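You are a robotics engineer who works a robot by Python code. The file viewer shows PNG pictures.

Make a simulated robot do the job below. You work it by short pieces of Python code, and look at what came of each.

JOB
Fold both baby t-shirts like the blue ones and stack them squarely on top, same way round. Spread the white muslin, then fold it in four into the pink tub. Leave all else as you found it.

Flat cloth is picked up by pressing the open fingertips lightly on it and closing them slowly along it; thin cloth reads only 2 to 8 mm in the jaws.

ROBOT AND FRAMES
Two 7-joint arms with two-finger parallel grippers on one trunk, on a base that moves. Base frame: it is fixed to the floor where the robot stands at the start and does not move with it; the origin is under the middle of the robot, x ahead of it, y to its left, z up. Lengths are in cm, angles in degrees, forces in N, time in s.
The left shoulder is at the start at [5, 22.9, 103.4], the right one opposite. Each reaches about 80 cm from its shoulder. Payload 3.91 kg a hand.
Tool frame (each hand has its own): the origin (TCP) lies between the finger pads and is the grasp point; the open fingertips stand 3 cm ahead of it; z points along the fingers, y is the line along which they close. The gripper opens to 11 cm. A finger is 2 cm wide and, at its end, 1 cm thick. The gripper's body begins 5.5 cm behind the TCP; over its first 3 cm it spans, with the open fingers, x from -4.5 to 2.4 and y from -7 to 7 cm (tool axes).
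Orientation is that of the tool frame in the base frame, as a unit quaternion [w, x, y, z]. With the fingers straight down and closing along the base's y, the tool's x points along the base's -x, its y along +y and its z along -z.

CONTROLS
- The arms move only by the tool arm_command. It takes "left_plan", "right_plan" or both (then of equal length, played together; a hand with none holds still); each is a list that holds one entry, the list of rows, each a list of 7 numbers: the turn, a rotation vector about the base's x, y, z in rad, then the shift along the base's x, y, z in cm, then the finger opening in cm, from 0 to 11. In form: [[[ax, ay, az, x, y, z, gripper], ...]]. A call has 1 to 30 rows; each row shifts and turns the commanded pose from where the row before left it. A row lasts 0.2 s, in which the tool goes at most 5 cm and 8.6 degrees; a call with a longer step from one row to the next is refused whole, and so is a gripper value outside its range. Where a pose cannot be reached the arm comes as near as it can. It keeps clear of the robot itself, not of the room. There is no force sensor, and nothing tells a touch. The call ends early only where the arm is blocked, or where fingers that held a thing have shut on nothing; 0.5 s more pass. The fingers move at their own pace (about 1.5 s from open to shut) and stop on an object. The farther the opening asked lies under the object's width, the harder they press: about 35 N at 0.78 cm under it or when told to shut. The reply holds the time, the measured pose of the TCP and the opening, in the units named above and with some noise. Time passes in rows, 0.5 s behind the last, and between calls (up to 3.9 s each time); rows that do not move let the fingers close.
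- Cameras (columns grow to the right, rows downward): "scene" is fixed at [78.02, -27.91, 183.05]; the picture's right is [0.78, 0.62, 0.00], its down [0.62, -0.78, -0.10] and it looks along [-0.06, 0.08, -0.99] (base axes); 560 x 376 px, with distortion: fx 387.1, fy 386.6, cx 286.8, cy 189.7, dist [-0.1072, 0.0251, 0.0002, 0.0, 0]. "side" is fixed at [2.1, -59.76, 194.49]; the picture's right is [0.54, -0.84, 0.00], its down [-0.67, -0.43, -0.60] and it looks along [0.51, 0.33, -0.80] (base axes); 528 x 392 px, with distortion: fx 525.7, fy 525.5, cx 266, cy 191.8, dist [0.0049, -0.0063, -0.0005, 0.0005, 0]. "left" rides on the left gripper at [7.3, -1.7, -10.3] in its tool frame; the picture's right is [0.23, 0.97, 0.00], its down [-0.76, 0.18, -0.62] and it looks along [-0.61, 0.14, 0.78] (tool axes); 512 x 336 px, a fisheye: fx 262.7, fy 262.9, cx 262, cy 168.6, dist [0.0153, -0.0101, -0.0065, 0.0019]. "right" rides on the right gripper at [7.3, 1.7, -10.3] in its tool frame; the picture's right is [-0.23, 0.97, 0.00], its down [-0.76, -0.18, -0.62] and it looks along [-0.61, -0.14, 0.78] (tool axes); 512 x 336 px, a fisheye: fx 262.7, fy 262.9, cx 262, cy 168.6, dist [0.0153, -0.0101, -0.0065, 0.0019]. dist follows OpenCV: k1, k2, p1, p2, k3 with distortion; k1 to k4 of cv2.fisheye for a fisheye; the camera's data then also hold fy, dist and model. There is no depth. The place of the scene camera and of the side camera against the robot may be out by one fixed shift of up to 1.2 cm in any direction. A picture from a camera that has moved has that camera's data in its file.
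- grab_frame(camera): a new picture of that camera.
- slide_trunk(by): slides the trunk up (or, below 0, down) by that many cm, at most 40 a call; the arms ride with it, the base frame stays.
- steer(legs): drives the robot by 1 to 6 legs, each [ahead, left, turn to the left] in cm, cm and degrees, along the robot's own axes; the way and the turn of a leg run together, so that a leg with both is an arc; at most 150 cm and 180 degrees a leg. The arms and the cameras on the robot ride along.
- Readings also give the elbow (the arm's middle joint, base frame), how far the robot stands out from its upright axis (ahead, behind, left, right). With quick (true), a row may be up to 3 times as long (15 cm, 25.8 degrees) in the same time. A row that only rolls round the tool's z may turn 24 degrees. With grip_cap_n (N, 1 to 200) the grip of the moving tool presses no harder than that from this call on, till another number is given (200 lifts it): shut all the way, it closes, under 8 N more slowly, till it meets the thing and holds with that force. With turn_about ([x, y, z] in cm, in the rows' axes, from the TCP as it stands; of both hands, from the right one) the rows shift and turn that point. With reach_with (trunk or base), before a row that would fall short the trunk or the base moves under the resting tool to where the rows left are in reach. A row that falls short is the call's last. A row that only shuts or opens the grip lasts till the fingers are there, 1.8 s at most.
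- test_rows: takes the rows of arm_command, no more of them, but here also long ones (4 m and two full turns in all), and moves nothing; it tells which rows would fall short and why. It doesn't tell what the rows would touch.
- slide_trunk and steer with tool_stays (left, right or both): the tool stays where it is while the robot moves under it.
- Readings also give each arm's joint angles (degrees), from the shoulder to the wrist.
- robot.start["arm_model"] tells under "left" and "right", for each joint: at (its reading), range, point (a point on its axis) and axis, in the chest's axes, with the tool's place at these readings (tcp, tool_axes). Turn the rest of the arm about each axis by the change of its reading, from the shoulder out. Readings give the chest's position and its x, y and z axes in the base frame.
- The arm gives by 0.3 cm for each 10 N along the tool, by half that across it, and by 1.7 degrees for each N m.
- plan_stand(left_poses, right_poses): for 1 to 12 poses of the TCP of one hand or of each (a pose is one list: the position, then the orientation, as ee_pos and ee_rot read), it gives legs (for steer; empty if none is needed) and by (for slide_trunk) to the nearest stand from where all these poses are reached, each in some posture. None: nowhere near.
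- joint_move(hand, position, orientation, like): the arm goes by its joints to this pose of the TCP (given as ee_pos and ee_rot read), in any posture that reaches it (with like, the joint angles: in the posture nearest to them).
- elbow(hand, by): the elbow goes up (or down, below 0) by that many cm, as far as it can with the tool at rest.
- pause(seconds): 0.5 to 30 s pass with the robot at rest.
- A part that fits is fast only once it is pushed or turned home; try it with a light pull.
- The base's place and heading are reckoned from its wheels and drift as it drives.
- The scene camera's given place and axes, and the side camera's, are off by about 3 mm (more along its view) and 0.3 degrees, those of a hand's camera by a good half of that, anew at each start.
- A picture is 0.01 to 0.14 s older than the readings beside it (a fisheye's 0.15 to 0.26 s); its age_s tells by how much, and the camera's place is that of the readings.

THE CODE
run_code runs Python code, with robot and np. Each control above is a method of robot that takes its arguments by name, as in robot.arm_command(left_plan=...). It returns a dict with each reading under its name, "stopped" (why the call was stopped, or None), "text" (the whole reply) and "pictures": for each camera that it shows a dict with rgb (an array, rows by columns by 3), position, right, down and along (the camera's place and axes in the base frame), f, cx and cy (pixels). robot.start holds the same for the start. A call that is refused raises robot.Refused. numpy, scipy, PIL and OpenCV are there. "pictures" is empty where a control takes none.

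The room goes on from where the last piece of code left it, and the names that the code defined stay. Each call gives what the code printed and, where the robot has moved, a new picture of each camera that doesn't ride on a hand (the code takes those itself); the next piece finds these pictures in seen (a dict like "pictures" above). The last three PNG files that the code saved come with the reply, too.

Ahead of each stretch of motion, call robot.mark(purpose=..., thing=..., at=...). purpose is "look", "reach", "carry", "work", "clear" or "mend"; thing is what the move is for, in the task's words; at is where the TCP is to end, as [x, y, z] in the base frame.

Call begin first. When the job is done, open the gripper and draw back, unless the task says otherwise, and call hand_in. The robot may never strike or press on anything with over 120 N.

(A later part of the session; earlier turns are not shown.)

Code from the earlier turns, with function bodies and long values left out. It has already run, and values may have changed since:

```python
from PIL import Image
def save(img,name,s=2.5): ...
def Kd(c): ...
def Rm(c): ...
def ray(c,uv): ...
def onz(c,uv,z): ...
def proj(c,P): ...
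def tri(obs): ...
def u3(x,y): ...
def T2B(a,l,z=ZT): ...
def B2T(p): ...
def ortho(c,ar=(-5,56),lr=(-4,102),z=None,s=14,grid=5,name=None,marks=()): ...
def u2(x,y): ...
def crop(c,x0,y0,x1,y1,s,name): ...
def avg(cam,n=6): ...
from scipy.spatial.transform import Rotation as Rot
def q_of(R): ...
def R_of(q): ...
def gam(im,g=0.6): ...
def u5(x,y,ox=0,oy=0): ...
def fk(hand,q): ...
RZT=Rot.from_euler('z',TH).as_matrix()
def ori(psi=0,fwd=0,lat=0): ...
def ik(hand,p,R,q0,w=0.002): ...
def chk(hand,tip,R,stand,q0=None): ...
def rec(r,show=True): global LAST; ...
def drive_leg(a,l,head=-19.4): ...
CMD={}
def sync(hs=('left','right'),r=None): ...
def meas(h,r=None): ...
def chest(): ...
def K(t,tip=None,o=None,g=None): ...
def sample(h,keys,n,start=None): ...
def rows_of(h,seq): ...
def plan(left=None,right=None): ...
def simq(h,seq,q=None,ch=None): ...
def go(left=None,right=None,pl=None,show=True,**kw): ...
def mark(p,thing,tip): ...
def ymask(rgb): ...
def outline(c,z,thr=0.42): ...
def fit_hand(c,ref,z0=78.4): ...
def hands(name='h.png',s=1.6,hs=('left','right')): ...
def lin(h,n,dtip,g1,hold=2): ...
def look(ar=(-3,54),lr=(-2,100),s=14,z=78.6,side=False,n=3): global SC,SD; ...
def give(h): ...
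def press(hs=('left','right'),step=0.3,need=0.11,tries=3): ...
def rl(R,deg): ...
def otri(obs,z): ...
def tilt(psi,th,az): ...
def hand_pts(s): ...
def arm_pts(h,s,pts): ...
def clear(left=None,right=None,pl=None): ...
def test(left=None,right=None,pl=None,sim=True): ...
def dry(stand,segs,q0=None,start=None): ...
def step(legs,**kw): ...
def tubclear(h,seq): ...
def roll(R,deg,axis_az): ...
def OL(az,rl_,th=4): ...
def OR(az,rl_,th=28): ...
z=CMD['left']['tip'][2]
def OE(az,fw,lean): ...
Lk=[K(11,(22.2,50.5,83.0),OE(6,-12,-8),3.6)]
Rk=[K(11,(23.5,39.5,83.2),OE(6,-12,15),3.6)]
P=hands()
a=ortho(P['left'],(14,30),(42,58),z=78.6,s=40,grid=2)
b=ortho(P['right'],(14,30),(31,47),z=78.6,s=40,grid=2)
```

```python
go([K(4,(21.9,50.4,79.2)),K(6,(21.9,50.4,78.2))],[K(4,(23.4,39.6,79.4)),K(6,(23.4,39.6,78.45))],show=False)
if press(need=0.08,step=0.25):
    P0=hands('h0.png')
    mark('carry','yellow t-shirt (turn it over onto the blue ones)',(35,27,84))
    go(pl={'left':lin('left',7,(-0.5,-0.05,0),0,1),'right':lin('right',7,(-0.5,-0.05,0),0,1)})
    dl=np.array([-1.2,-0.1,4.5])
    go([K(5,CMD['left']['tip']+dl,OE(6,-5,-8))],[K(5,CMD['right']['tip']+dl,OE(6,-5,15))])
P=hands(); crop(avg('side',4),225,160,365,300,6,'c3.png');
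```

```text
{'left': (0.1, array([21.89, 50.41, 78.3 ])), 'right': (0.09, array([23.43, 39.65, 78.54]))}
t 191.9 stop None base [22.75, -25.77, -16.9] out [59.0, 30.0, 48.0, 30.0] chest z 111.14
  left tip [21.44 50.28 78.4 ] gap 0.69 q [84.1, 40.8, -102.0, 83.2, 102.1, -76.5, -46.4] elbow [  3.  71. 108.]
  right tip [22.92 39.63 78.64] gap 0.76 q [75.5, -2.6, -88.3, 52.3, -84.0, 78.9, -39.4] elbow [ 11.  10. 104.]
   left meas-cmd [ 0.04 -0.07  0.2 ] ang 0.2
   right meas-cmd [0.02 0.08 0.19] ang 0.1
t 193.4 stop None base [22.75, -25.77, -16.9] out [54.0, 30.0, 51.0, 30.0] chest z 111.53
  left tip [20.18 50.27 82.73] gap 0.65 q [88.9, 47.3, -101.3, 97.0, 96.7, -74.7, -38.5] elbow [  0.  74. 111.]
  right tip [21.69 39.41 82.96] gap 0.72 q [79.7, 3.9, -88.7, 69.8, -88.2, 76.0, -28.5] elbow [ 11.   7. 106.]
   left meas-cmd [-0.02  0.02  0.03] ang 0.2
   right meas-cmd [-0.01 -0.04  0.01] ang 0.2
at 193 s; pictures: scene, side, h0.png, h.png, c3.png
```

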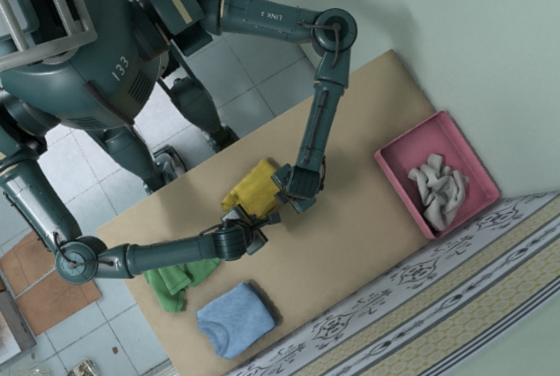

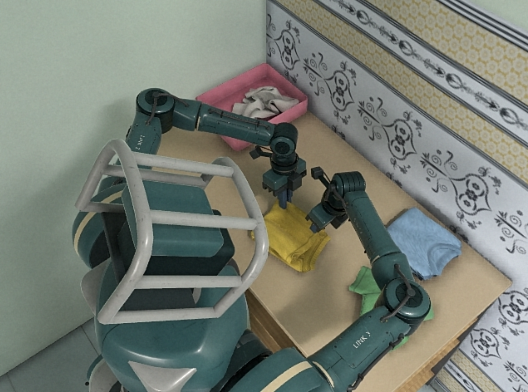

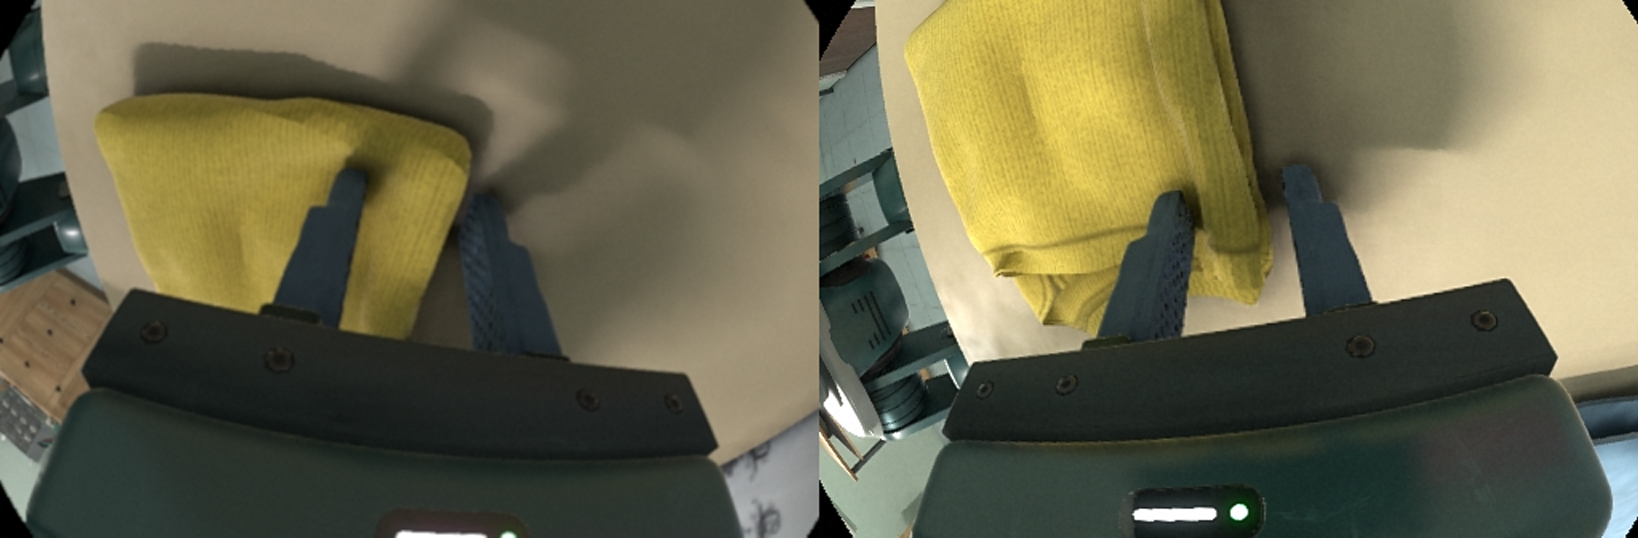

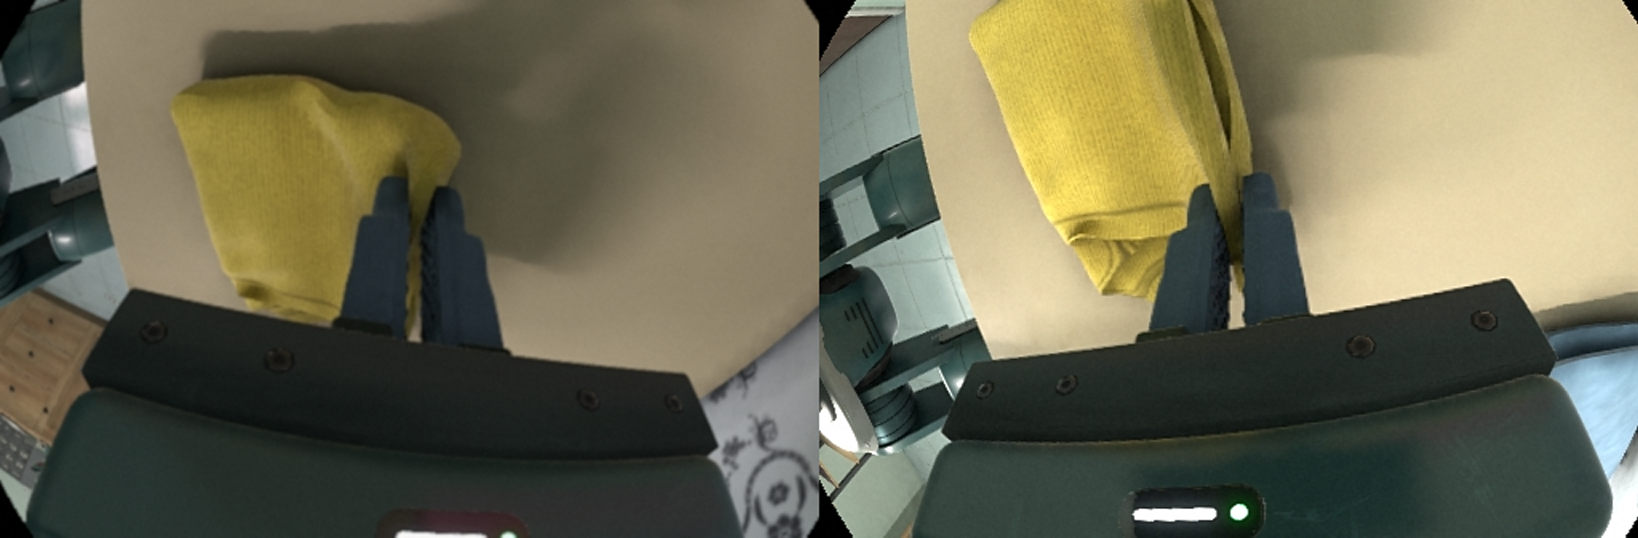

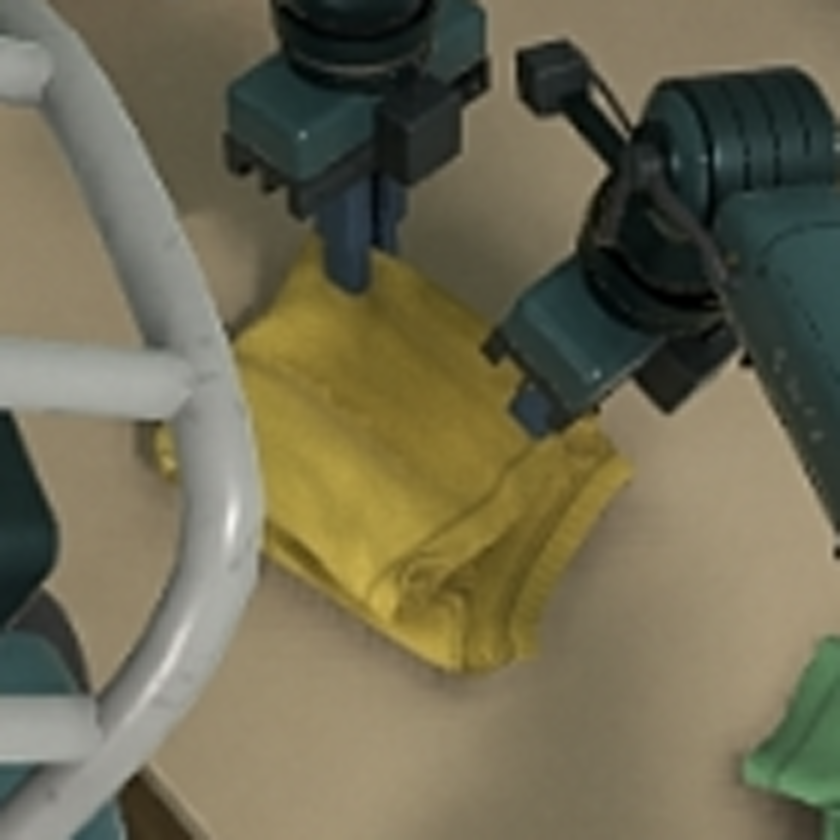

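```python
def pair(mid,az,fw,half=5.45,leanL=-8,leanR=15):
    e=np.array([-np.sin(np.radians(az)),np.cos(np.radians(az)),0]); m=np.array(mid,float)
    return (m+half*e+[-.1,.1,-.1],OE(az,fw,leanL)),(m-half*e+[.1,-.1,.1],OE(az,fw,leanR))
def pkeys(ws,**kw):
    Lk=[];Rk=[]
    for w in ws:
        t,mid,az,fw=w[:4]; g=w[4] if len(w)>4 else None; (pl_,Rl),(pr,Rr)=pair(mid,az,fw,**kw); Lk.append(K(t,pl_,Rl,g)); Rk.append(K(t,pr,Rr,g))
    return Lk,Rk
Lk,Rk=pkeys([(6,(21,44,92),6,0),(11,(28,37,97),6,10),(20,(43,21.9,96.6),5,25)],half=5.38)
test(Lk,Rk); go(Lk,Rk); P=hands(); crop(avg('side',4),330,130,490,300,6,'c3.png');
```

```text
left rows 20 max step 2.63 max turn 2.0
  ik err 0.0 end q [ 97.  -4. -96.  41.  86. -69. -42.] elbow l range 48 74 end elbow [ 10.  48. 115.]
right rows 20 max step 2.64 max turn 2.0
  ik err 0.0 end q [ 90.  28. -81.  61. -93.  69. -63.] elbow l range -6 6 end elbow [ 10.  -6. 112.]
every row is in reach
clear: arms 2.4 (row 0), left wall 17.7, back wall 4.9, lowest body z 91.6
t 197.9 stop None base [22.75, -25.77, -16.9] out [70.0, 30.0, 30.0, 42.0] chest z 111.46
  left tip [42.34 27.38 96.46] gap 0.64 q [97.2, -3.8, -95.6, 41.7, 86.2, -68.7, -41.7] elbow [ 10.  49. 115.]
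  right tip [43.54 16.46 96.68] gap 0.72 q [89.9, 27.5, -80.3, 61.1, -93.9, 69.4, -62.9] elbow [ 10.  -6. 112.]
   left meas-cmd [-0.09  0.02 -0.04] ang 0.3
   right meas-cmd [-0.02  0.02 -0.02] ang 0.3
at 198 s; pictures: scene, side, h.png, c3.png
```

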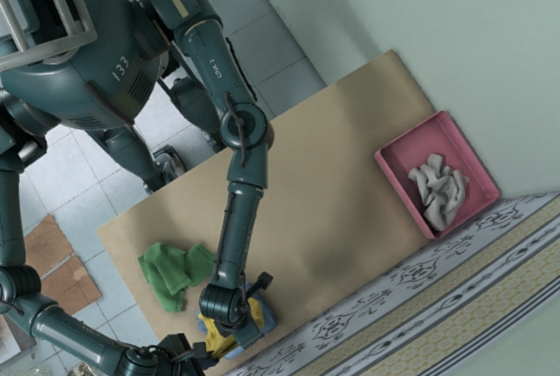

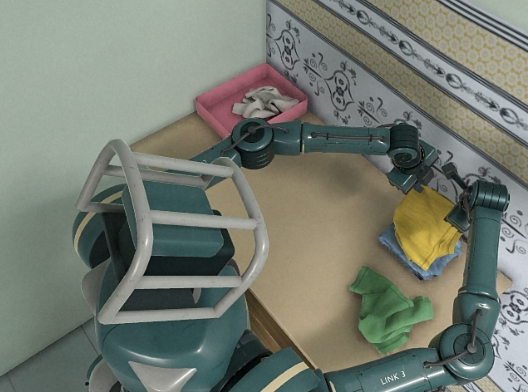

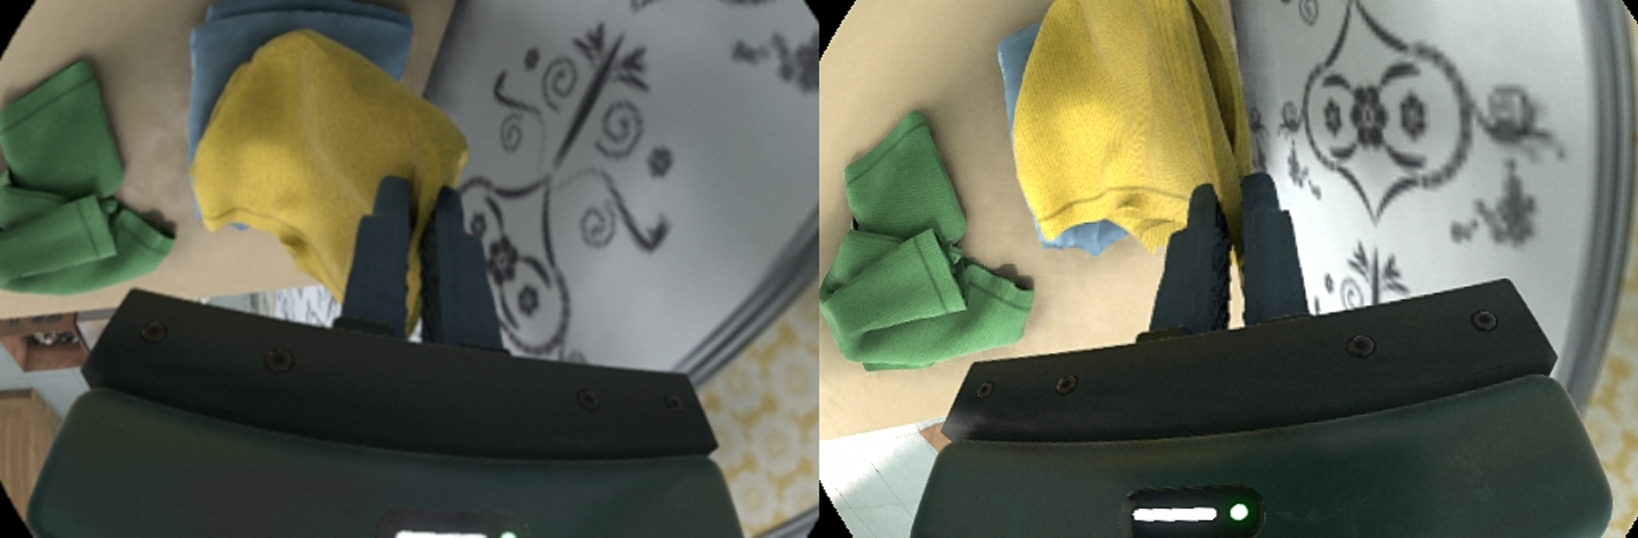

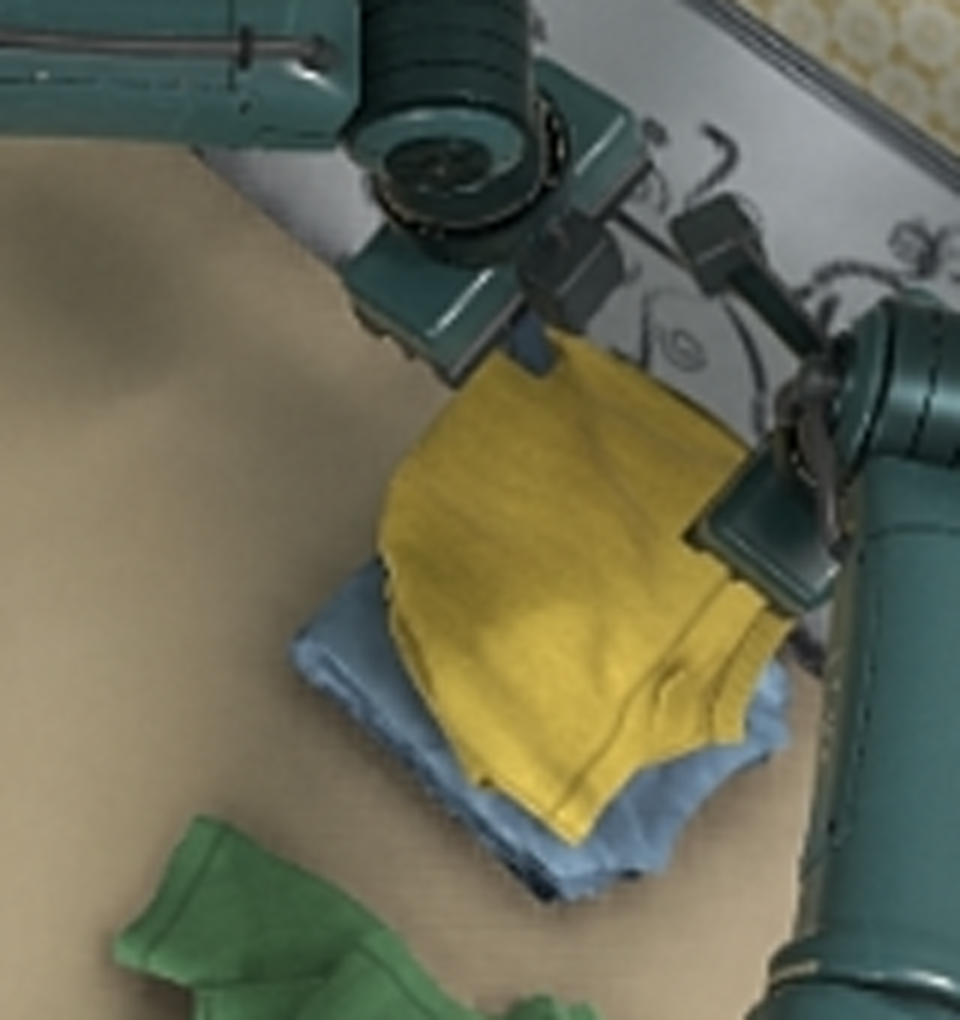

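```python
def hp(x,y,h='left',s=1.6): return ((x-(819 if h=='right' else 0)+.5)/s-.5,(y+.5)/s-.5)
def triT(obs):
    A=np.zeros((3,3)); b=np.zeros(3); Ls=[]
    for c,uv,off in obs:
        v=RZT.T@ray(c,uv)[0]; o=B2T(c['position'])-off; M=np.eye(3)-np.outer(v,v); A+=M; b+=M@o; Ls.append((M,o))
    p=np.linalg.solve(A,b); return p.round(1),[round(float(np.linalg.norm(M@(p-o))),2) for M,o in Ls]
OFF={'left':np.array([.55,.7,-.65]),'right':np.array([.8,.4,-.5])}; Z3=np.zeros(3)
SD=avg('side',6); SC=avg('scene',6)
def cp(x,y,x0,y0,s): return ((x+.5)/s-.5+x0,(y+.5)/s-.5+y0)
print('hem corner',triT([(P['left'],hp(207,228),OFF['left']),(P['right'],hp(1039,230,'right'),OFF['right']),(SD,cp(575,845,330,130,6),Z3)]))
print('fold corner',triT([(P['left'],hp(300,32),OFF['left']),(SD,cp(382,545,330,130,6),Z3)]))
print('neck tip',triT([(P['right'],hp(1152,250,'right'),OFF['right']),(SD,cp(742,742,330,130,6),Z3)]))
crop(SC,170,270,290,376,9,'c1.png'); crop(SD,375,175,480,290,9,'c2.png');
```

```text
hem corner (array([34.1, 14. , 83.6]), [0.34, 0.3, 0.22])
fold corner (array([39. , 28.5, 83.3]), [0.45, 0.45])
neck tip (array([40.7, 12.1, 86.9]), [0.11, 0.11])
at 198 s; pictures: c1.png, c2.png
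```

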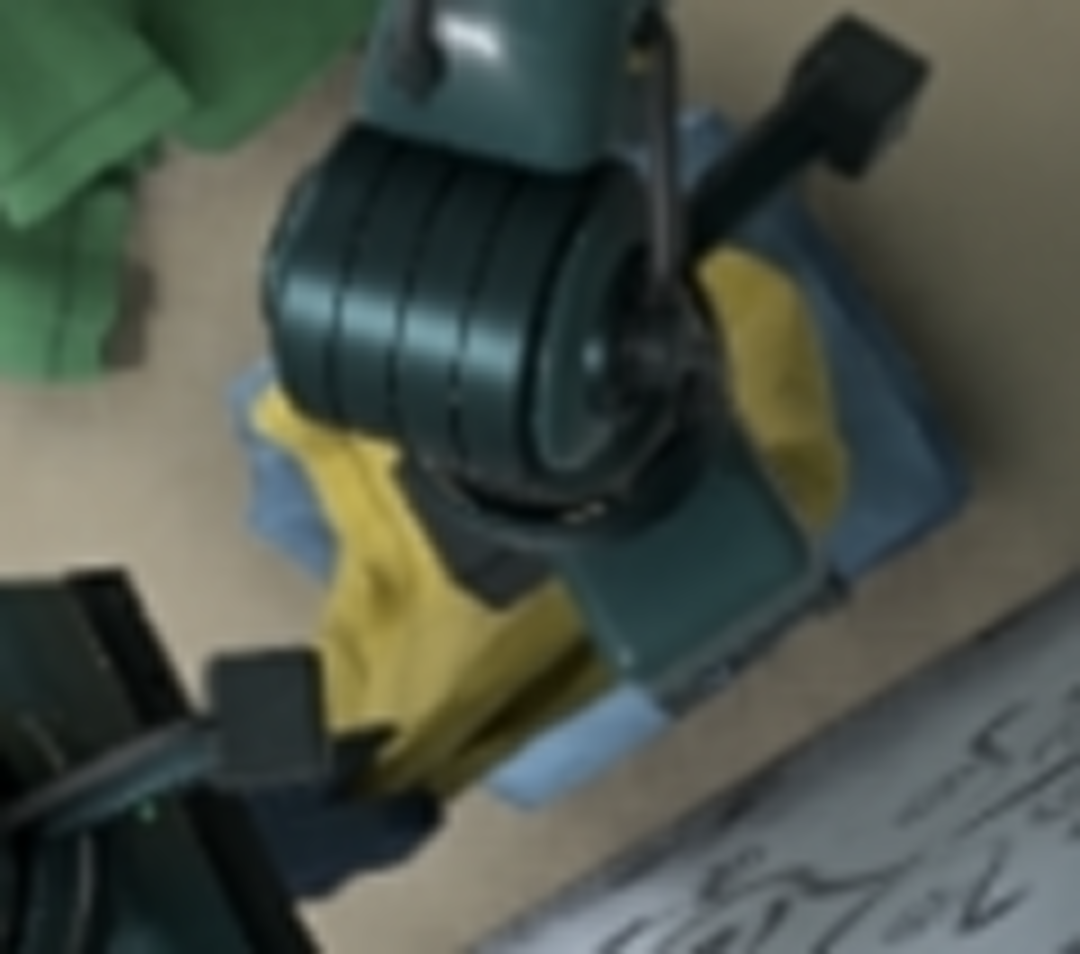

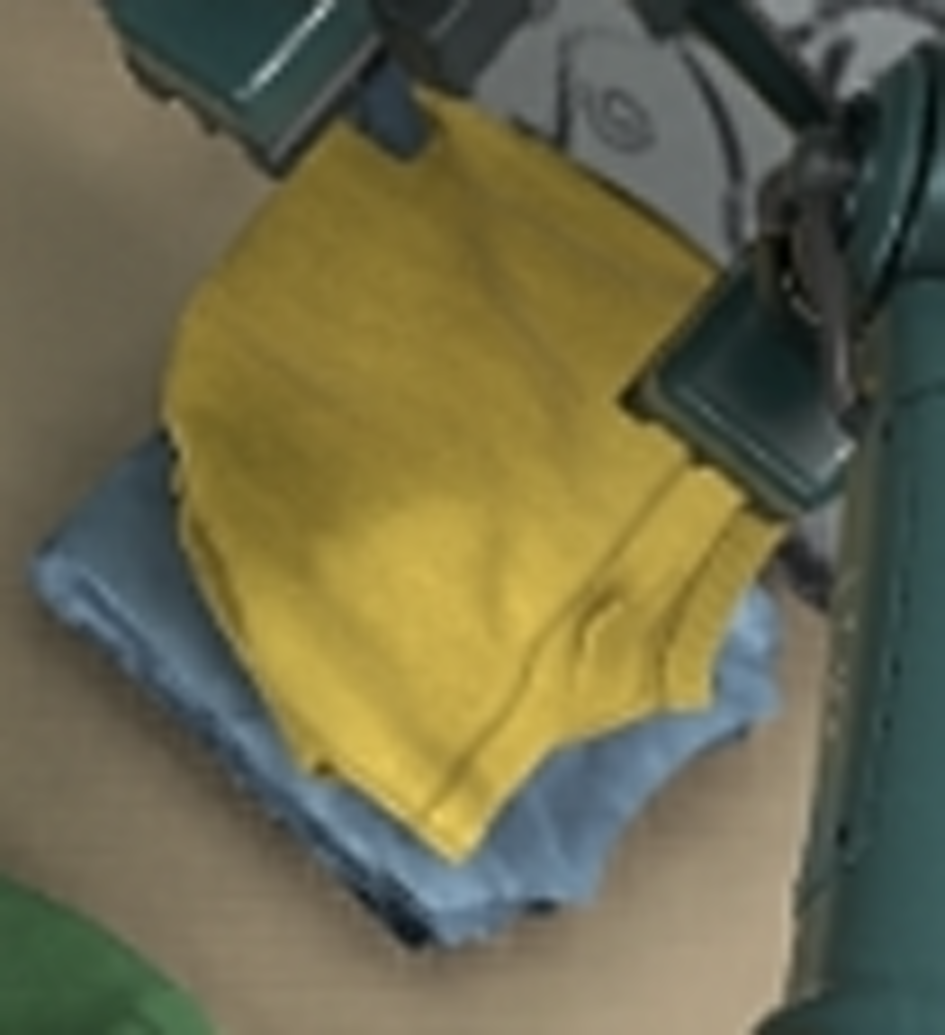

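```python
mark('mend','yellow t-shirt (hem flap dropped open)',(43,27,100))
Lk,Rk=pkeys([(5,(43,21.9,100.3),5,33)],half=5.38)
test(Lk,Rk); go(Lk,Rk); P=hands(); SD=avg('side',6); crop(SD,375,165,485,290,8,'c2.png');
```

```text
left rows 5 max step 0.88 max turn 1.6
  ik err 0.0 end q [102.   0. -97.  53.  81. -66. -33.] elbow l range 49 51 end elbow [  9.  51. 117.]
right rows 5 max step 0.88 max turn 1.6
  ik err 0.0 end q [ 92.  32. -80.  70. -98.  65. -58.] elbow l range -8 -6 end elbow [  9.  -8. 113.]
every row is in reach
clear: arms 2.4 (row 4), left wall 41.2, back wall 5.2, lowest body z 101.1
t 199.8 stop None base [22.75, -25.77, -16.9] out [70.0, 30.0, 30.0, 44.0] chest z 111.46
  left tip [ 42.36  27.38 100.16] gap 0.63 q [101.2, 0.6, -96.9, 53.4, 79.8, -66.1, -33.0] elbow [  9.  51. 117.]
  right tip [ 43.54  16.49 100.37] gap 0.7 q [91.8, 31.7, -79.9, 70.0, -98.4, 65.6, -57.8] elbow [  9.  -8. 113.]
   left meas-cmd [-0.07  0.02 -0.04] ang 0.1
   right meas-cmd [-0.03  0.05 -0.03] ang 0.3
at 200 s; pictures: scene, side, h.png, c2.png
```

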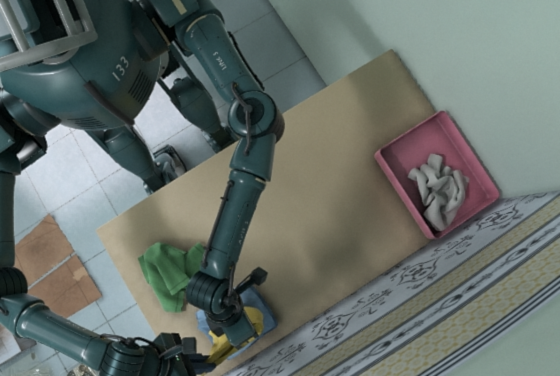

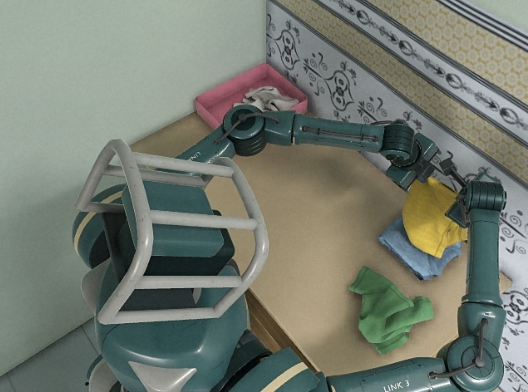

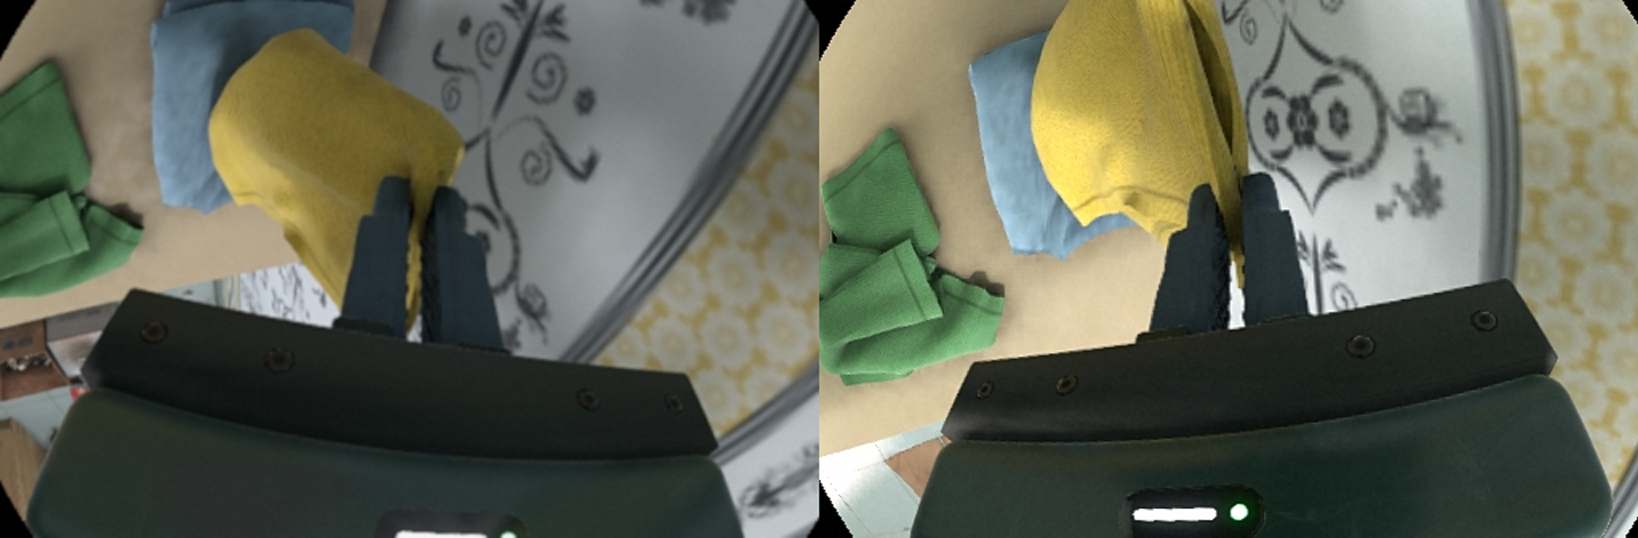

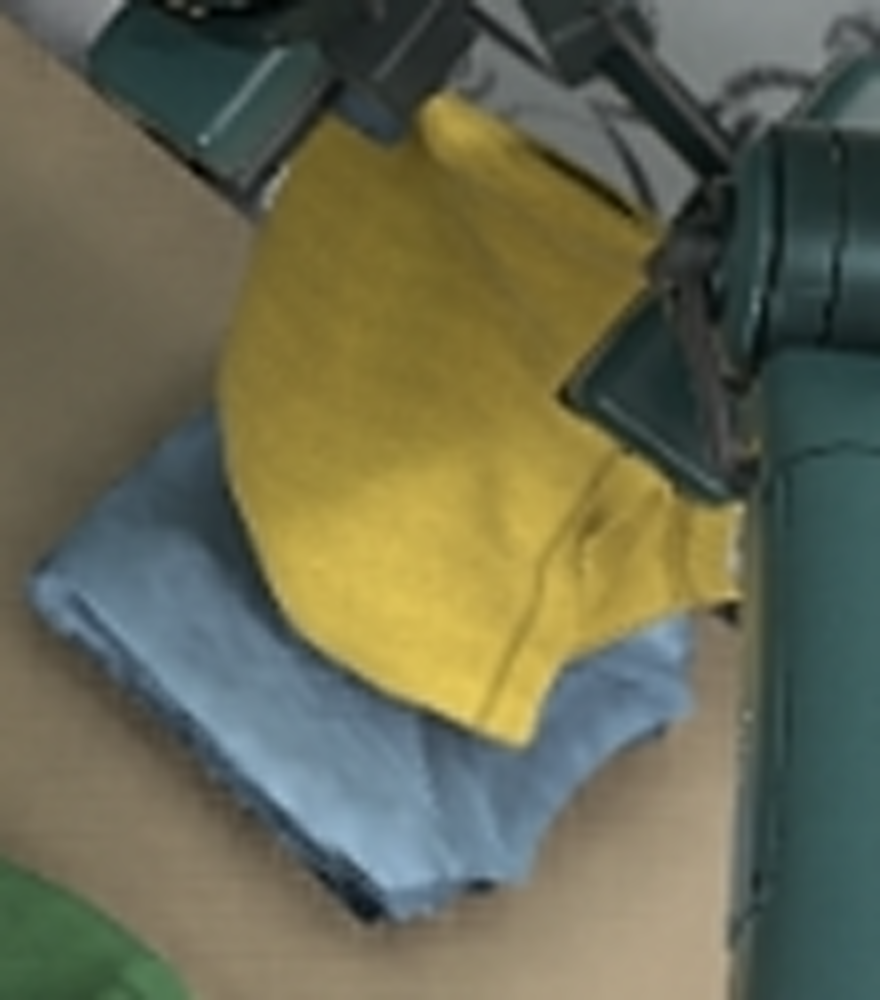

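```python
SC=avg('scene',4); SD=avg('side',4)
P=hands('h.png')
a=crop(SC,130,60,400,300,4,'c1.png'); b=crop(SD,200,80,420,280,5,'c2.png')
```

```text
at 201 s; pictures: h.png, c1.png, c2.png
```

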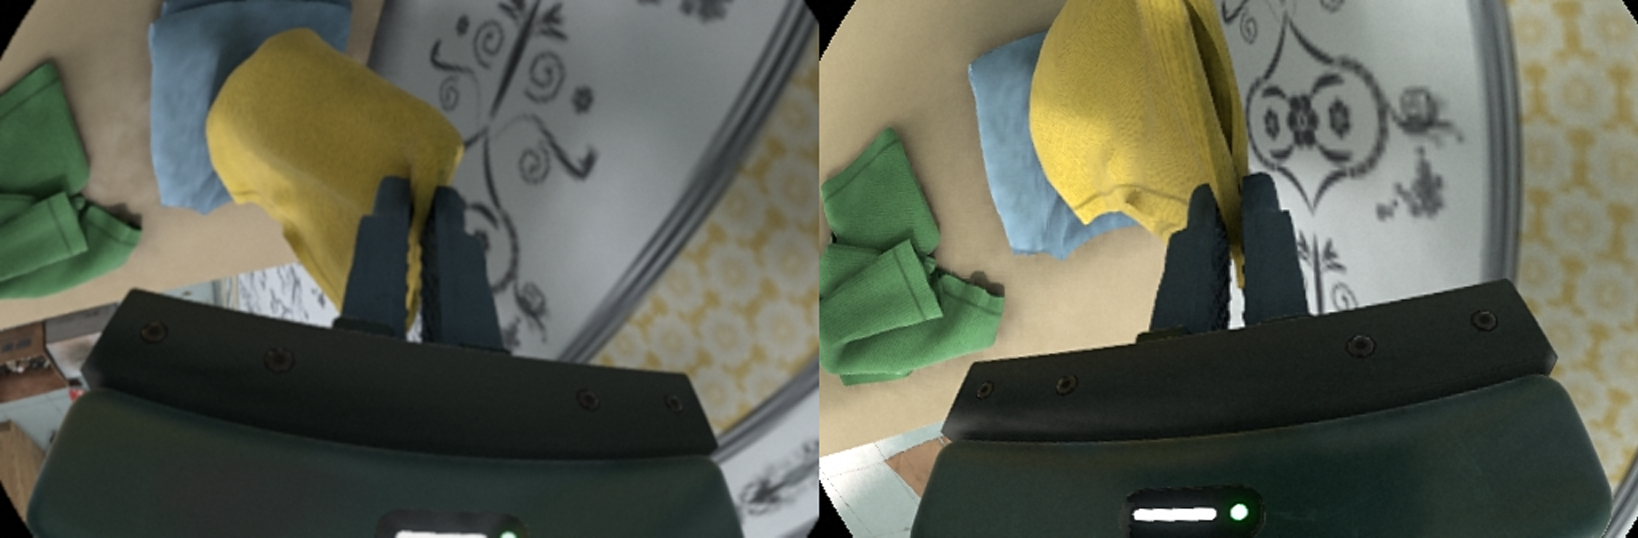

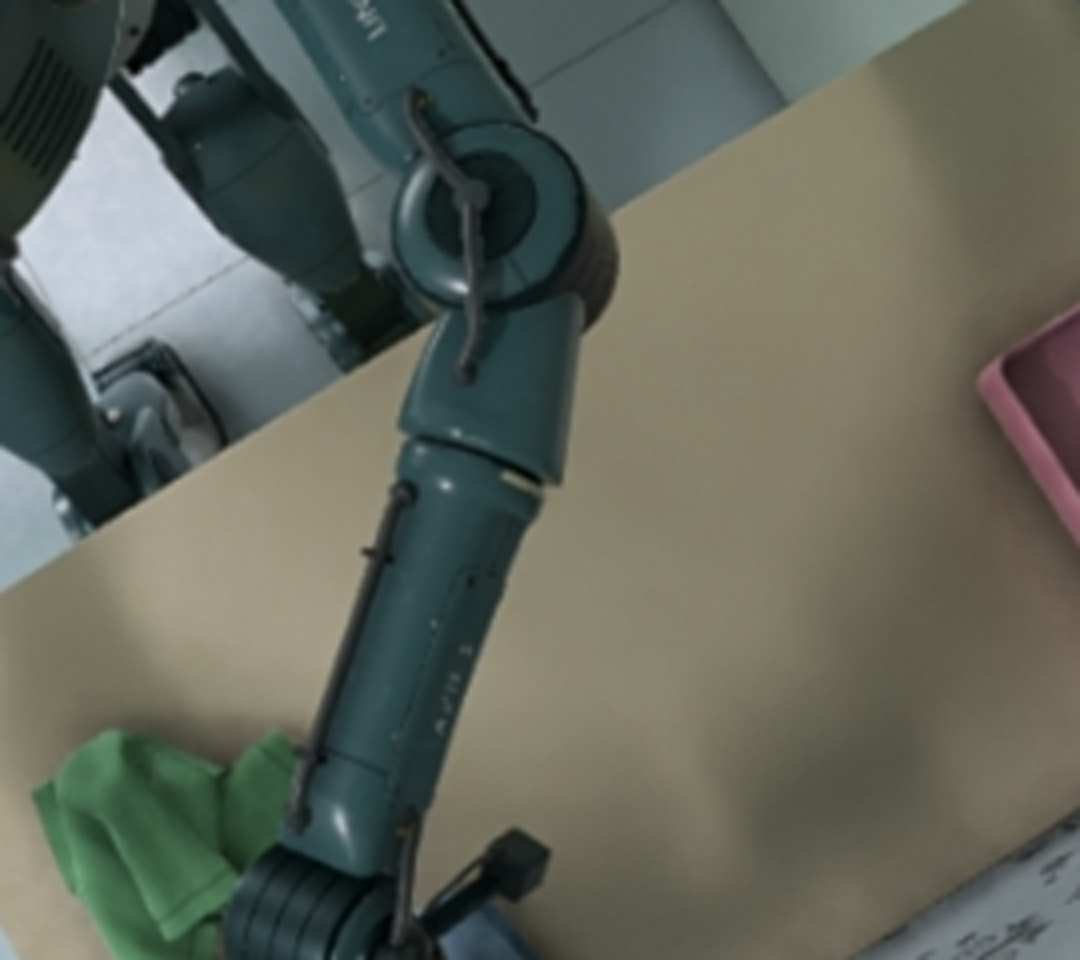

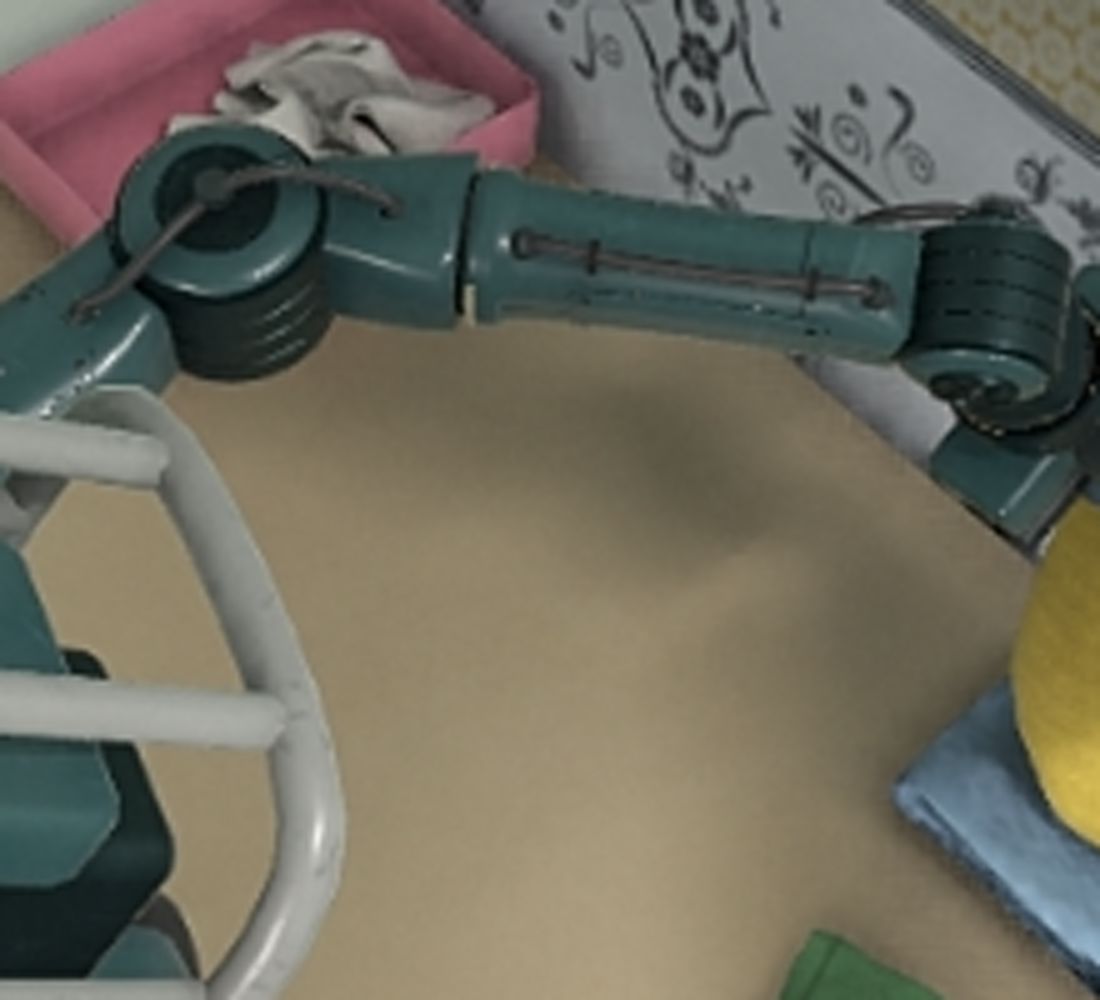

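```python
save(np.hstack([np.pad(SC['rgb'],((0,16),(0,0),(0,0))),SD['rgb']]),'f.png',1.5)
b=crop(SD,360,150,528,310,6,'c2.png')
a=crop(SC,130,230,300,376,6,'c1.png')
```

```text
at 201 s; pictures: f.png, c2.png, c1.png
```

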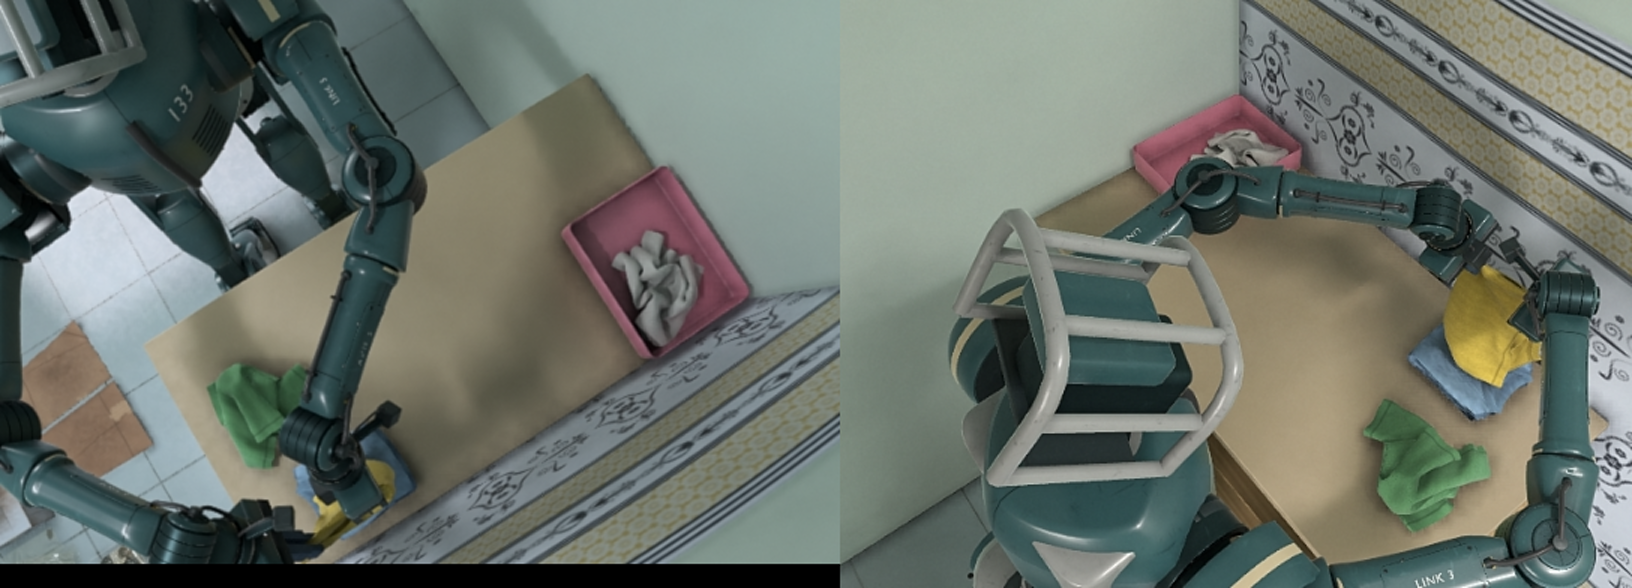

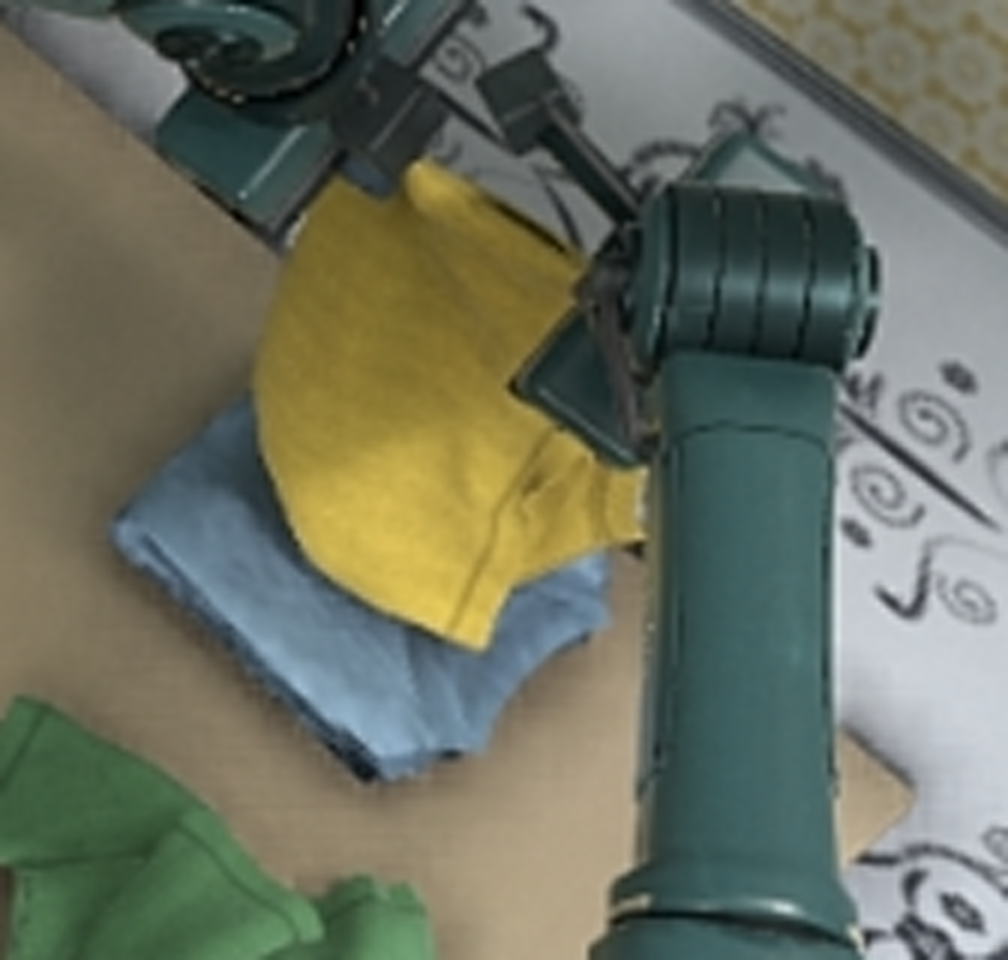

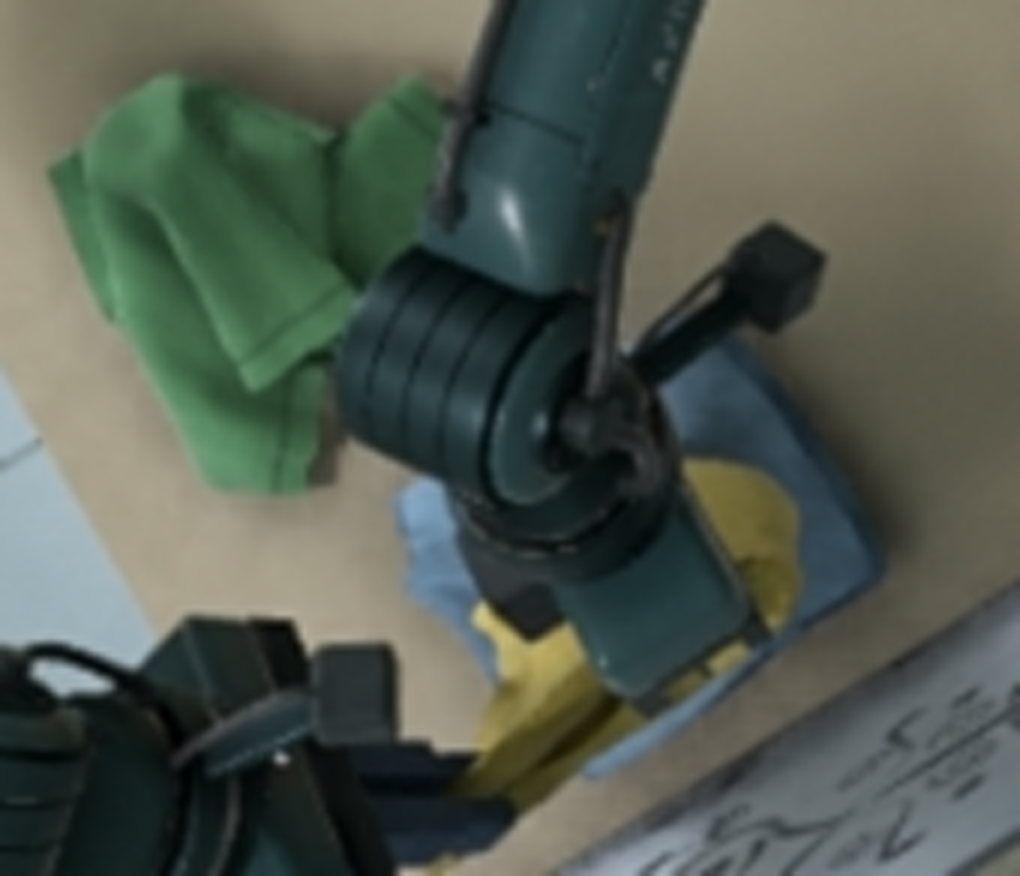

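```python
print(triT([(SD,cp(485,650,360,150,6),Z3),(P['right'],hp(1085,222,'right'),OFF['right']),(P['left'],hp(238,204),OFF['left']),(SC,cp(478,605,130,230,6),Z3)]))
print(triT([(SD,cp(485,650,360,150,6),Z3),(P['right'],hp(1085,222,'right'),OFF['right'])]))
print(triT([(SD,cp(485,650,360,150,6),Z3),(P['left'],hp(238,204),OFF['left'])]))
print(triT([(SD,cp(515,585,360,150,6),Z3),(P['right'],hp(1112,208,'right'),OFF['right']),(P['left'],hp(268,200),OFF['left'])]))
print(triT([(SD,cp(640,540,360,150,6),Z3),(P['right'],hp(1165,238,'right'),OFF['right'])]))
crop(P['left'],90,0,330,230,4,'c1.png');crop(P['right'],80,0,320,230,4,'c2.png')
```

```text
(array([39.2, 14. , 83.9]), [0.15, 0.17, 0.26, 0.54])
(array([39.2, 13.8, 83.8]), [0.02, 0.02])
(array([39.3, 13.8, 83.9]), [0.1, 0.1])
(array([41.3, 14.7, 85.3]), [0.14, 0.26, 0.17])
(array([43.5, 12.3, 89.8]), [0.38, 0.38])
at 201 s; pictures: c1.png, c2.png
```

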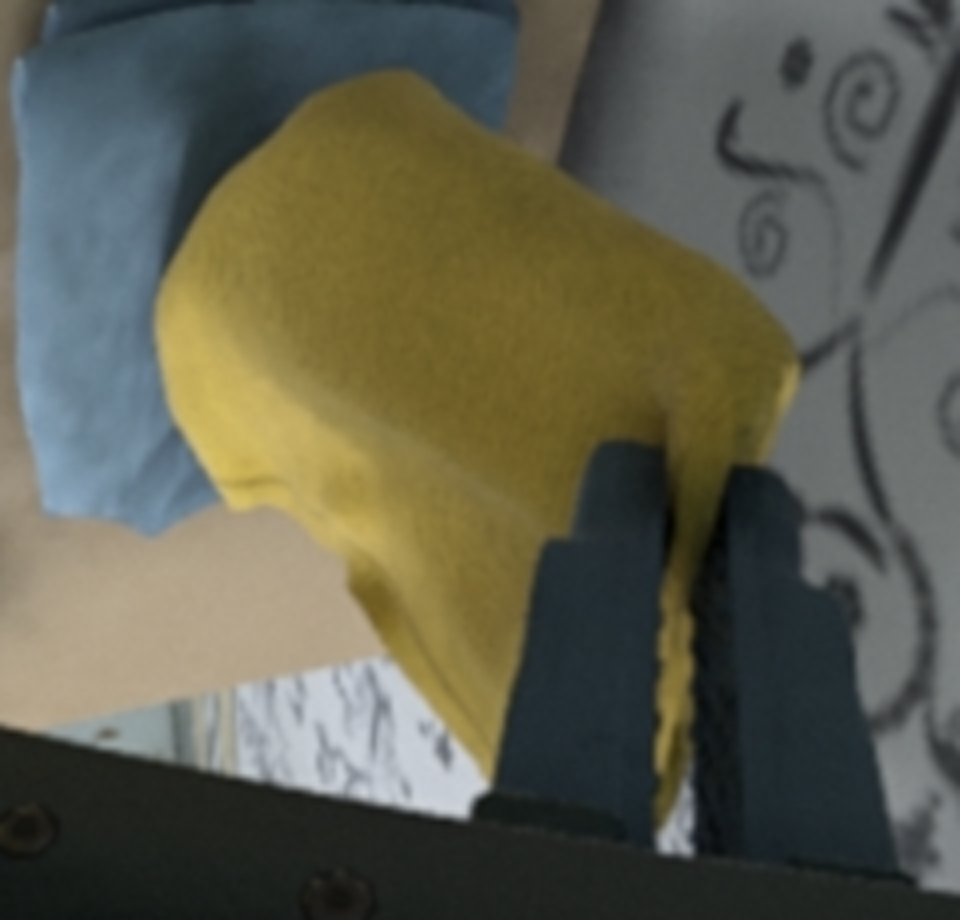

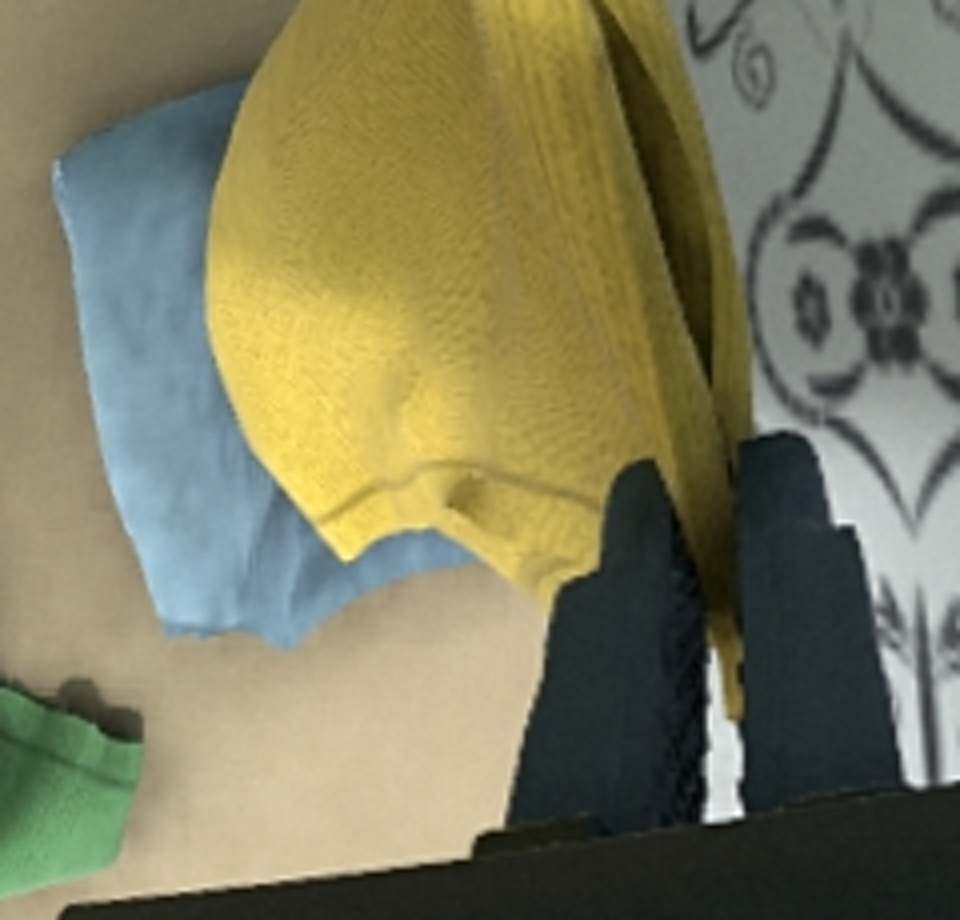

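```python
Lk,Rk=pkeys([(4,(46.5,21.9,99.0),5,36),(7,(47.3,21.9,96.5),5,38),(10,(47.6,21.9,94.0),5,39)],half=5.38)
test(Lk,Rk)
```

```text
left rows 10 max step 1.14 max turn 0.8
  ik err 0.0 end q [  93.   -5. -101.   41.   74.  -54.  -36.] elbow l range 48 50 end elbow [ 10.  48. 113.]
right rows 10 max step 1.14 max turn 0.8
  ik err 0.0 end q [  85.   28.  -81.   61. -103.   52.  -63.] elbow l range -7 -6 end elbow [ 10.  -6. 109.]
every row is in reach
clear: arms 2.4 (row 9), left wall 42.1, back wall 2.5, lowest body z 95.9
at 201 s; pictures: scene, side
```

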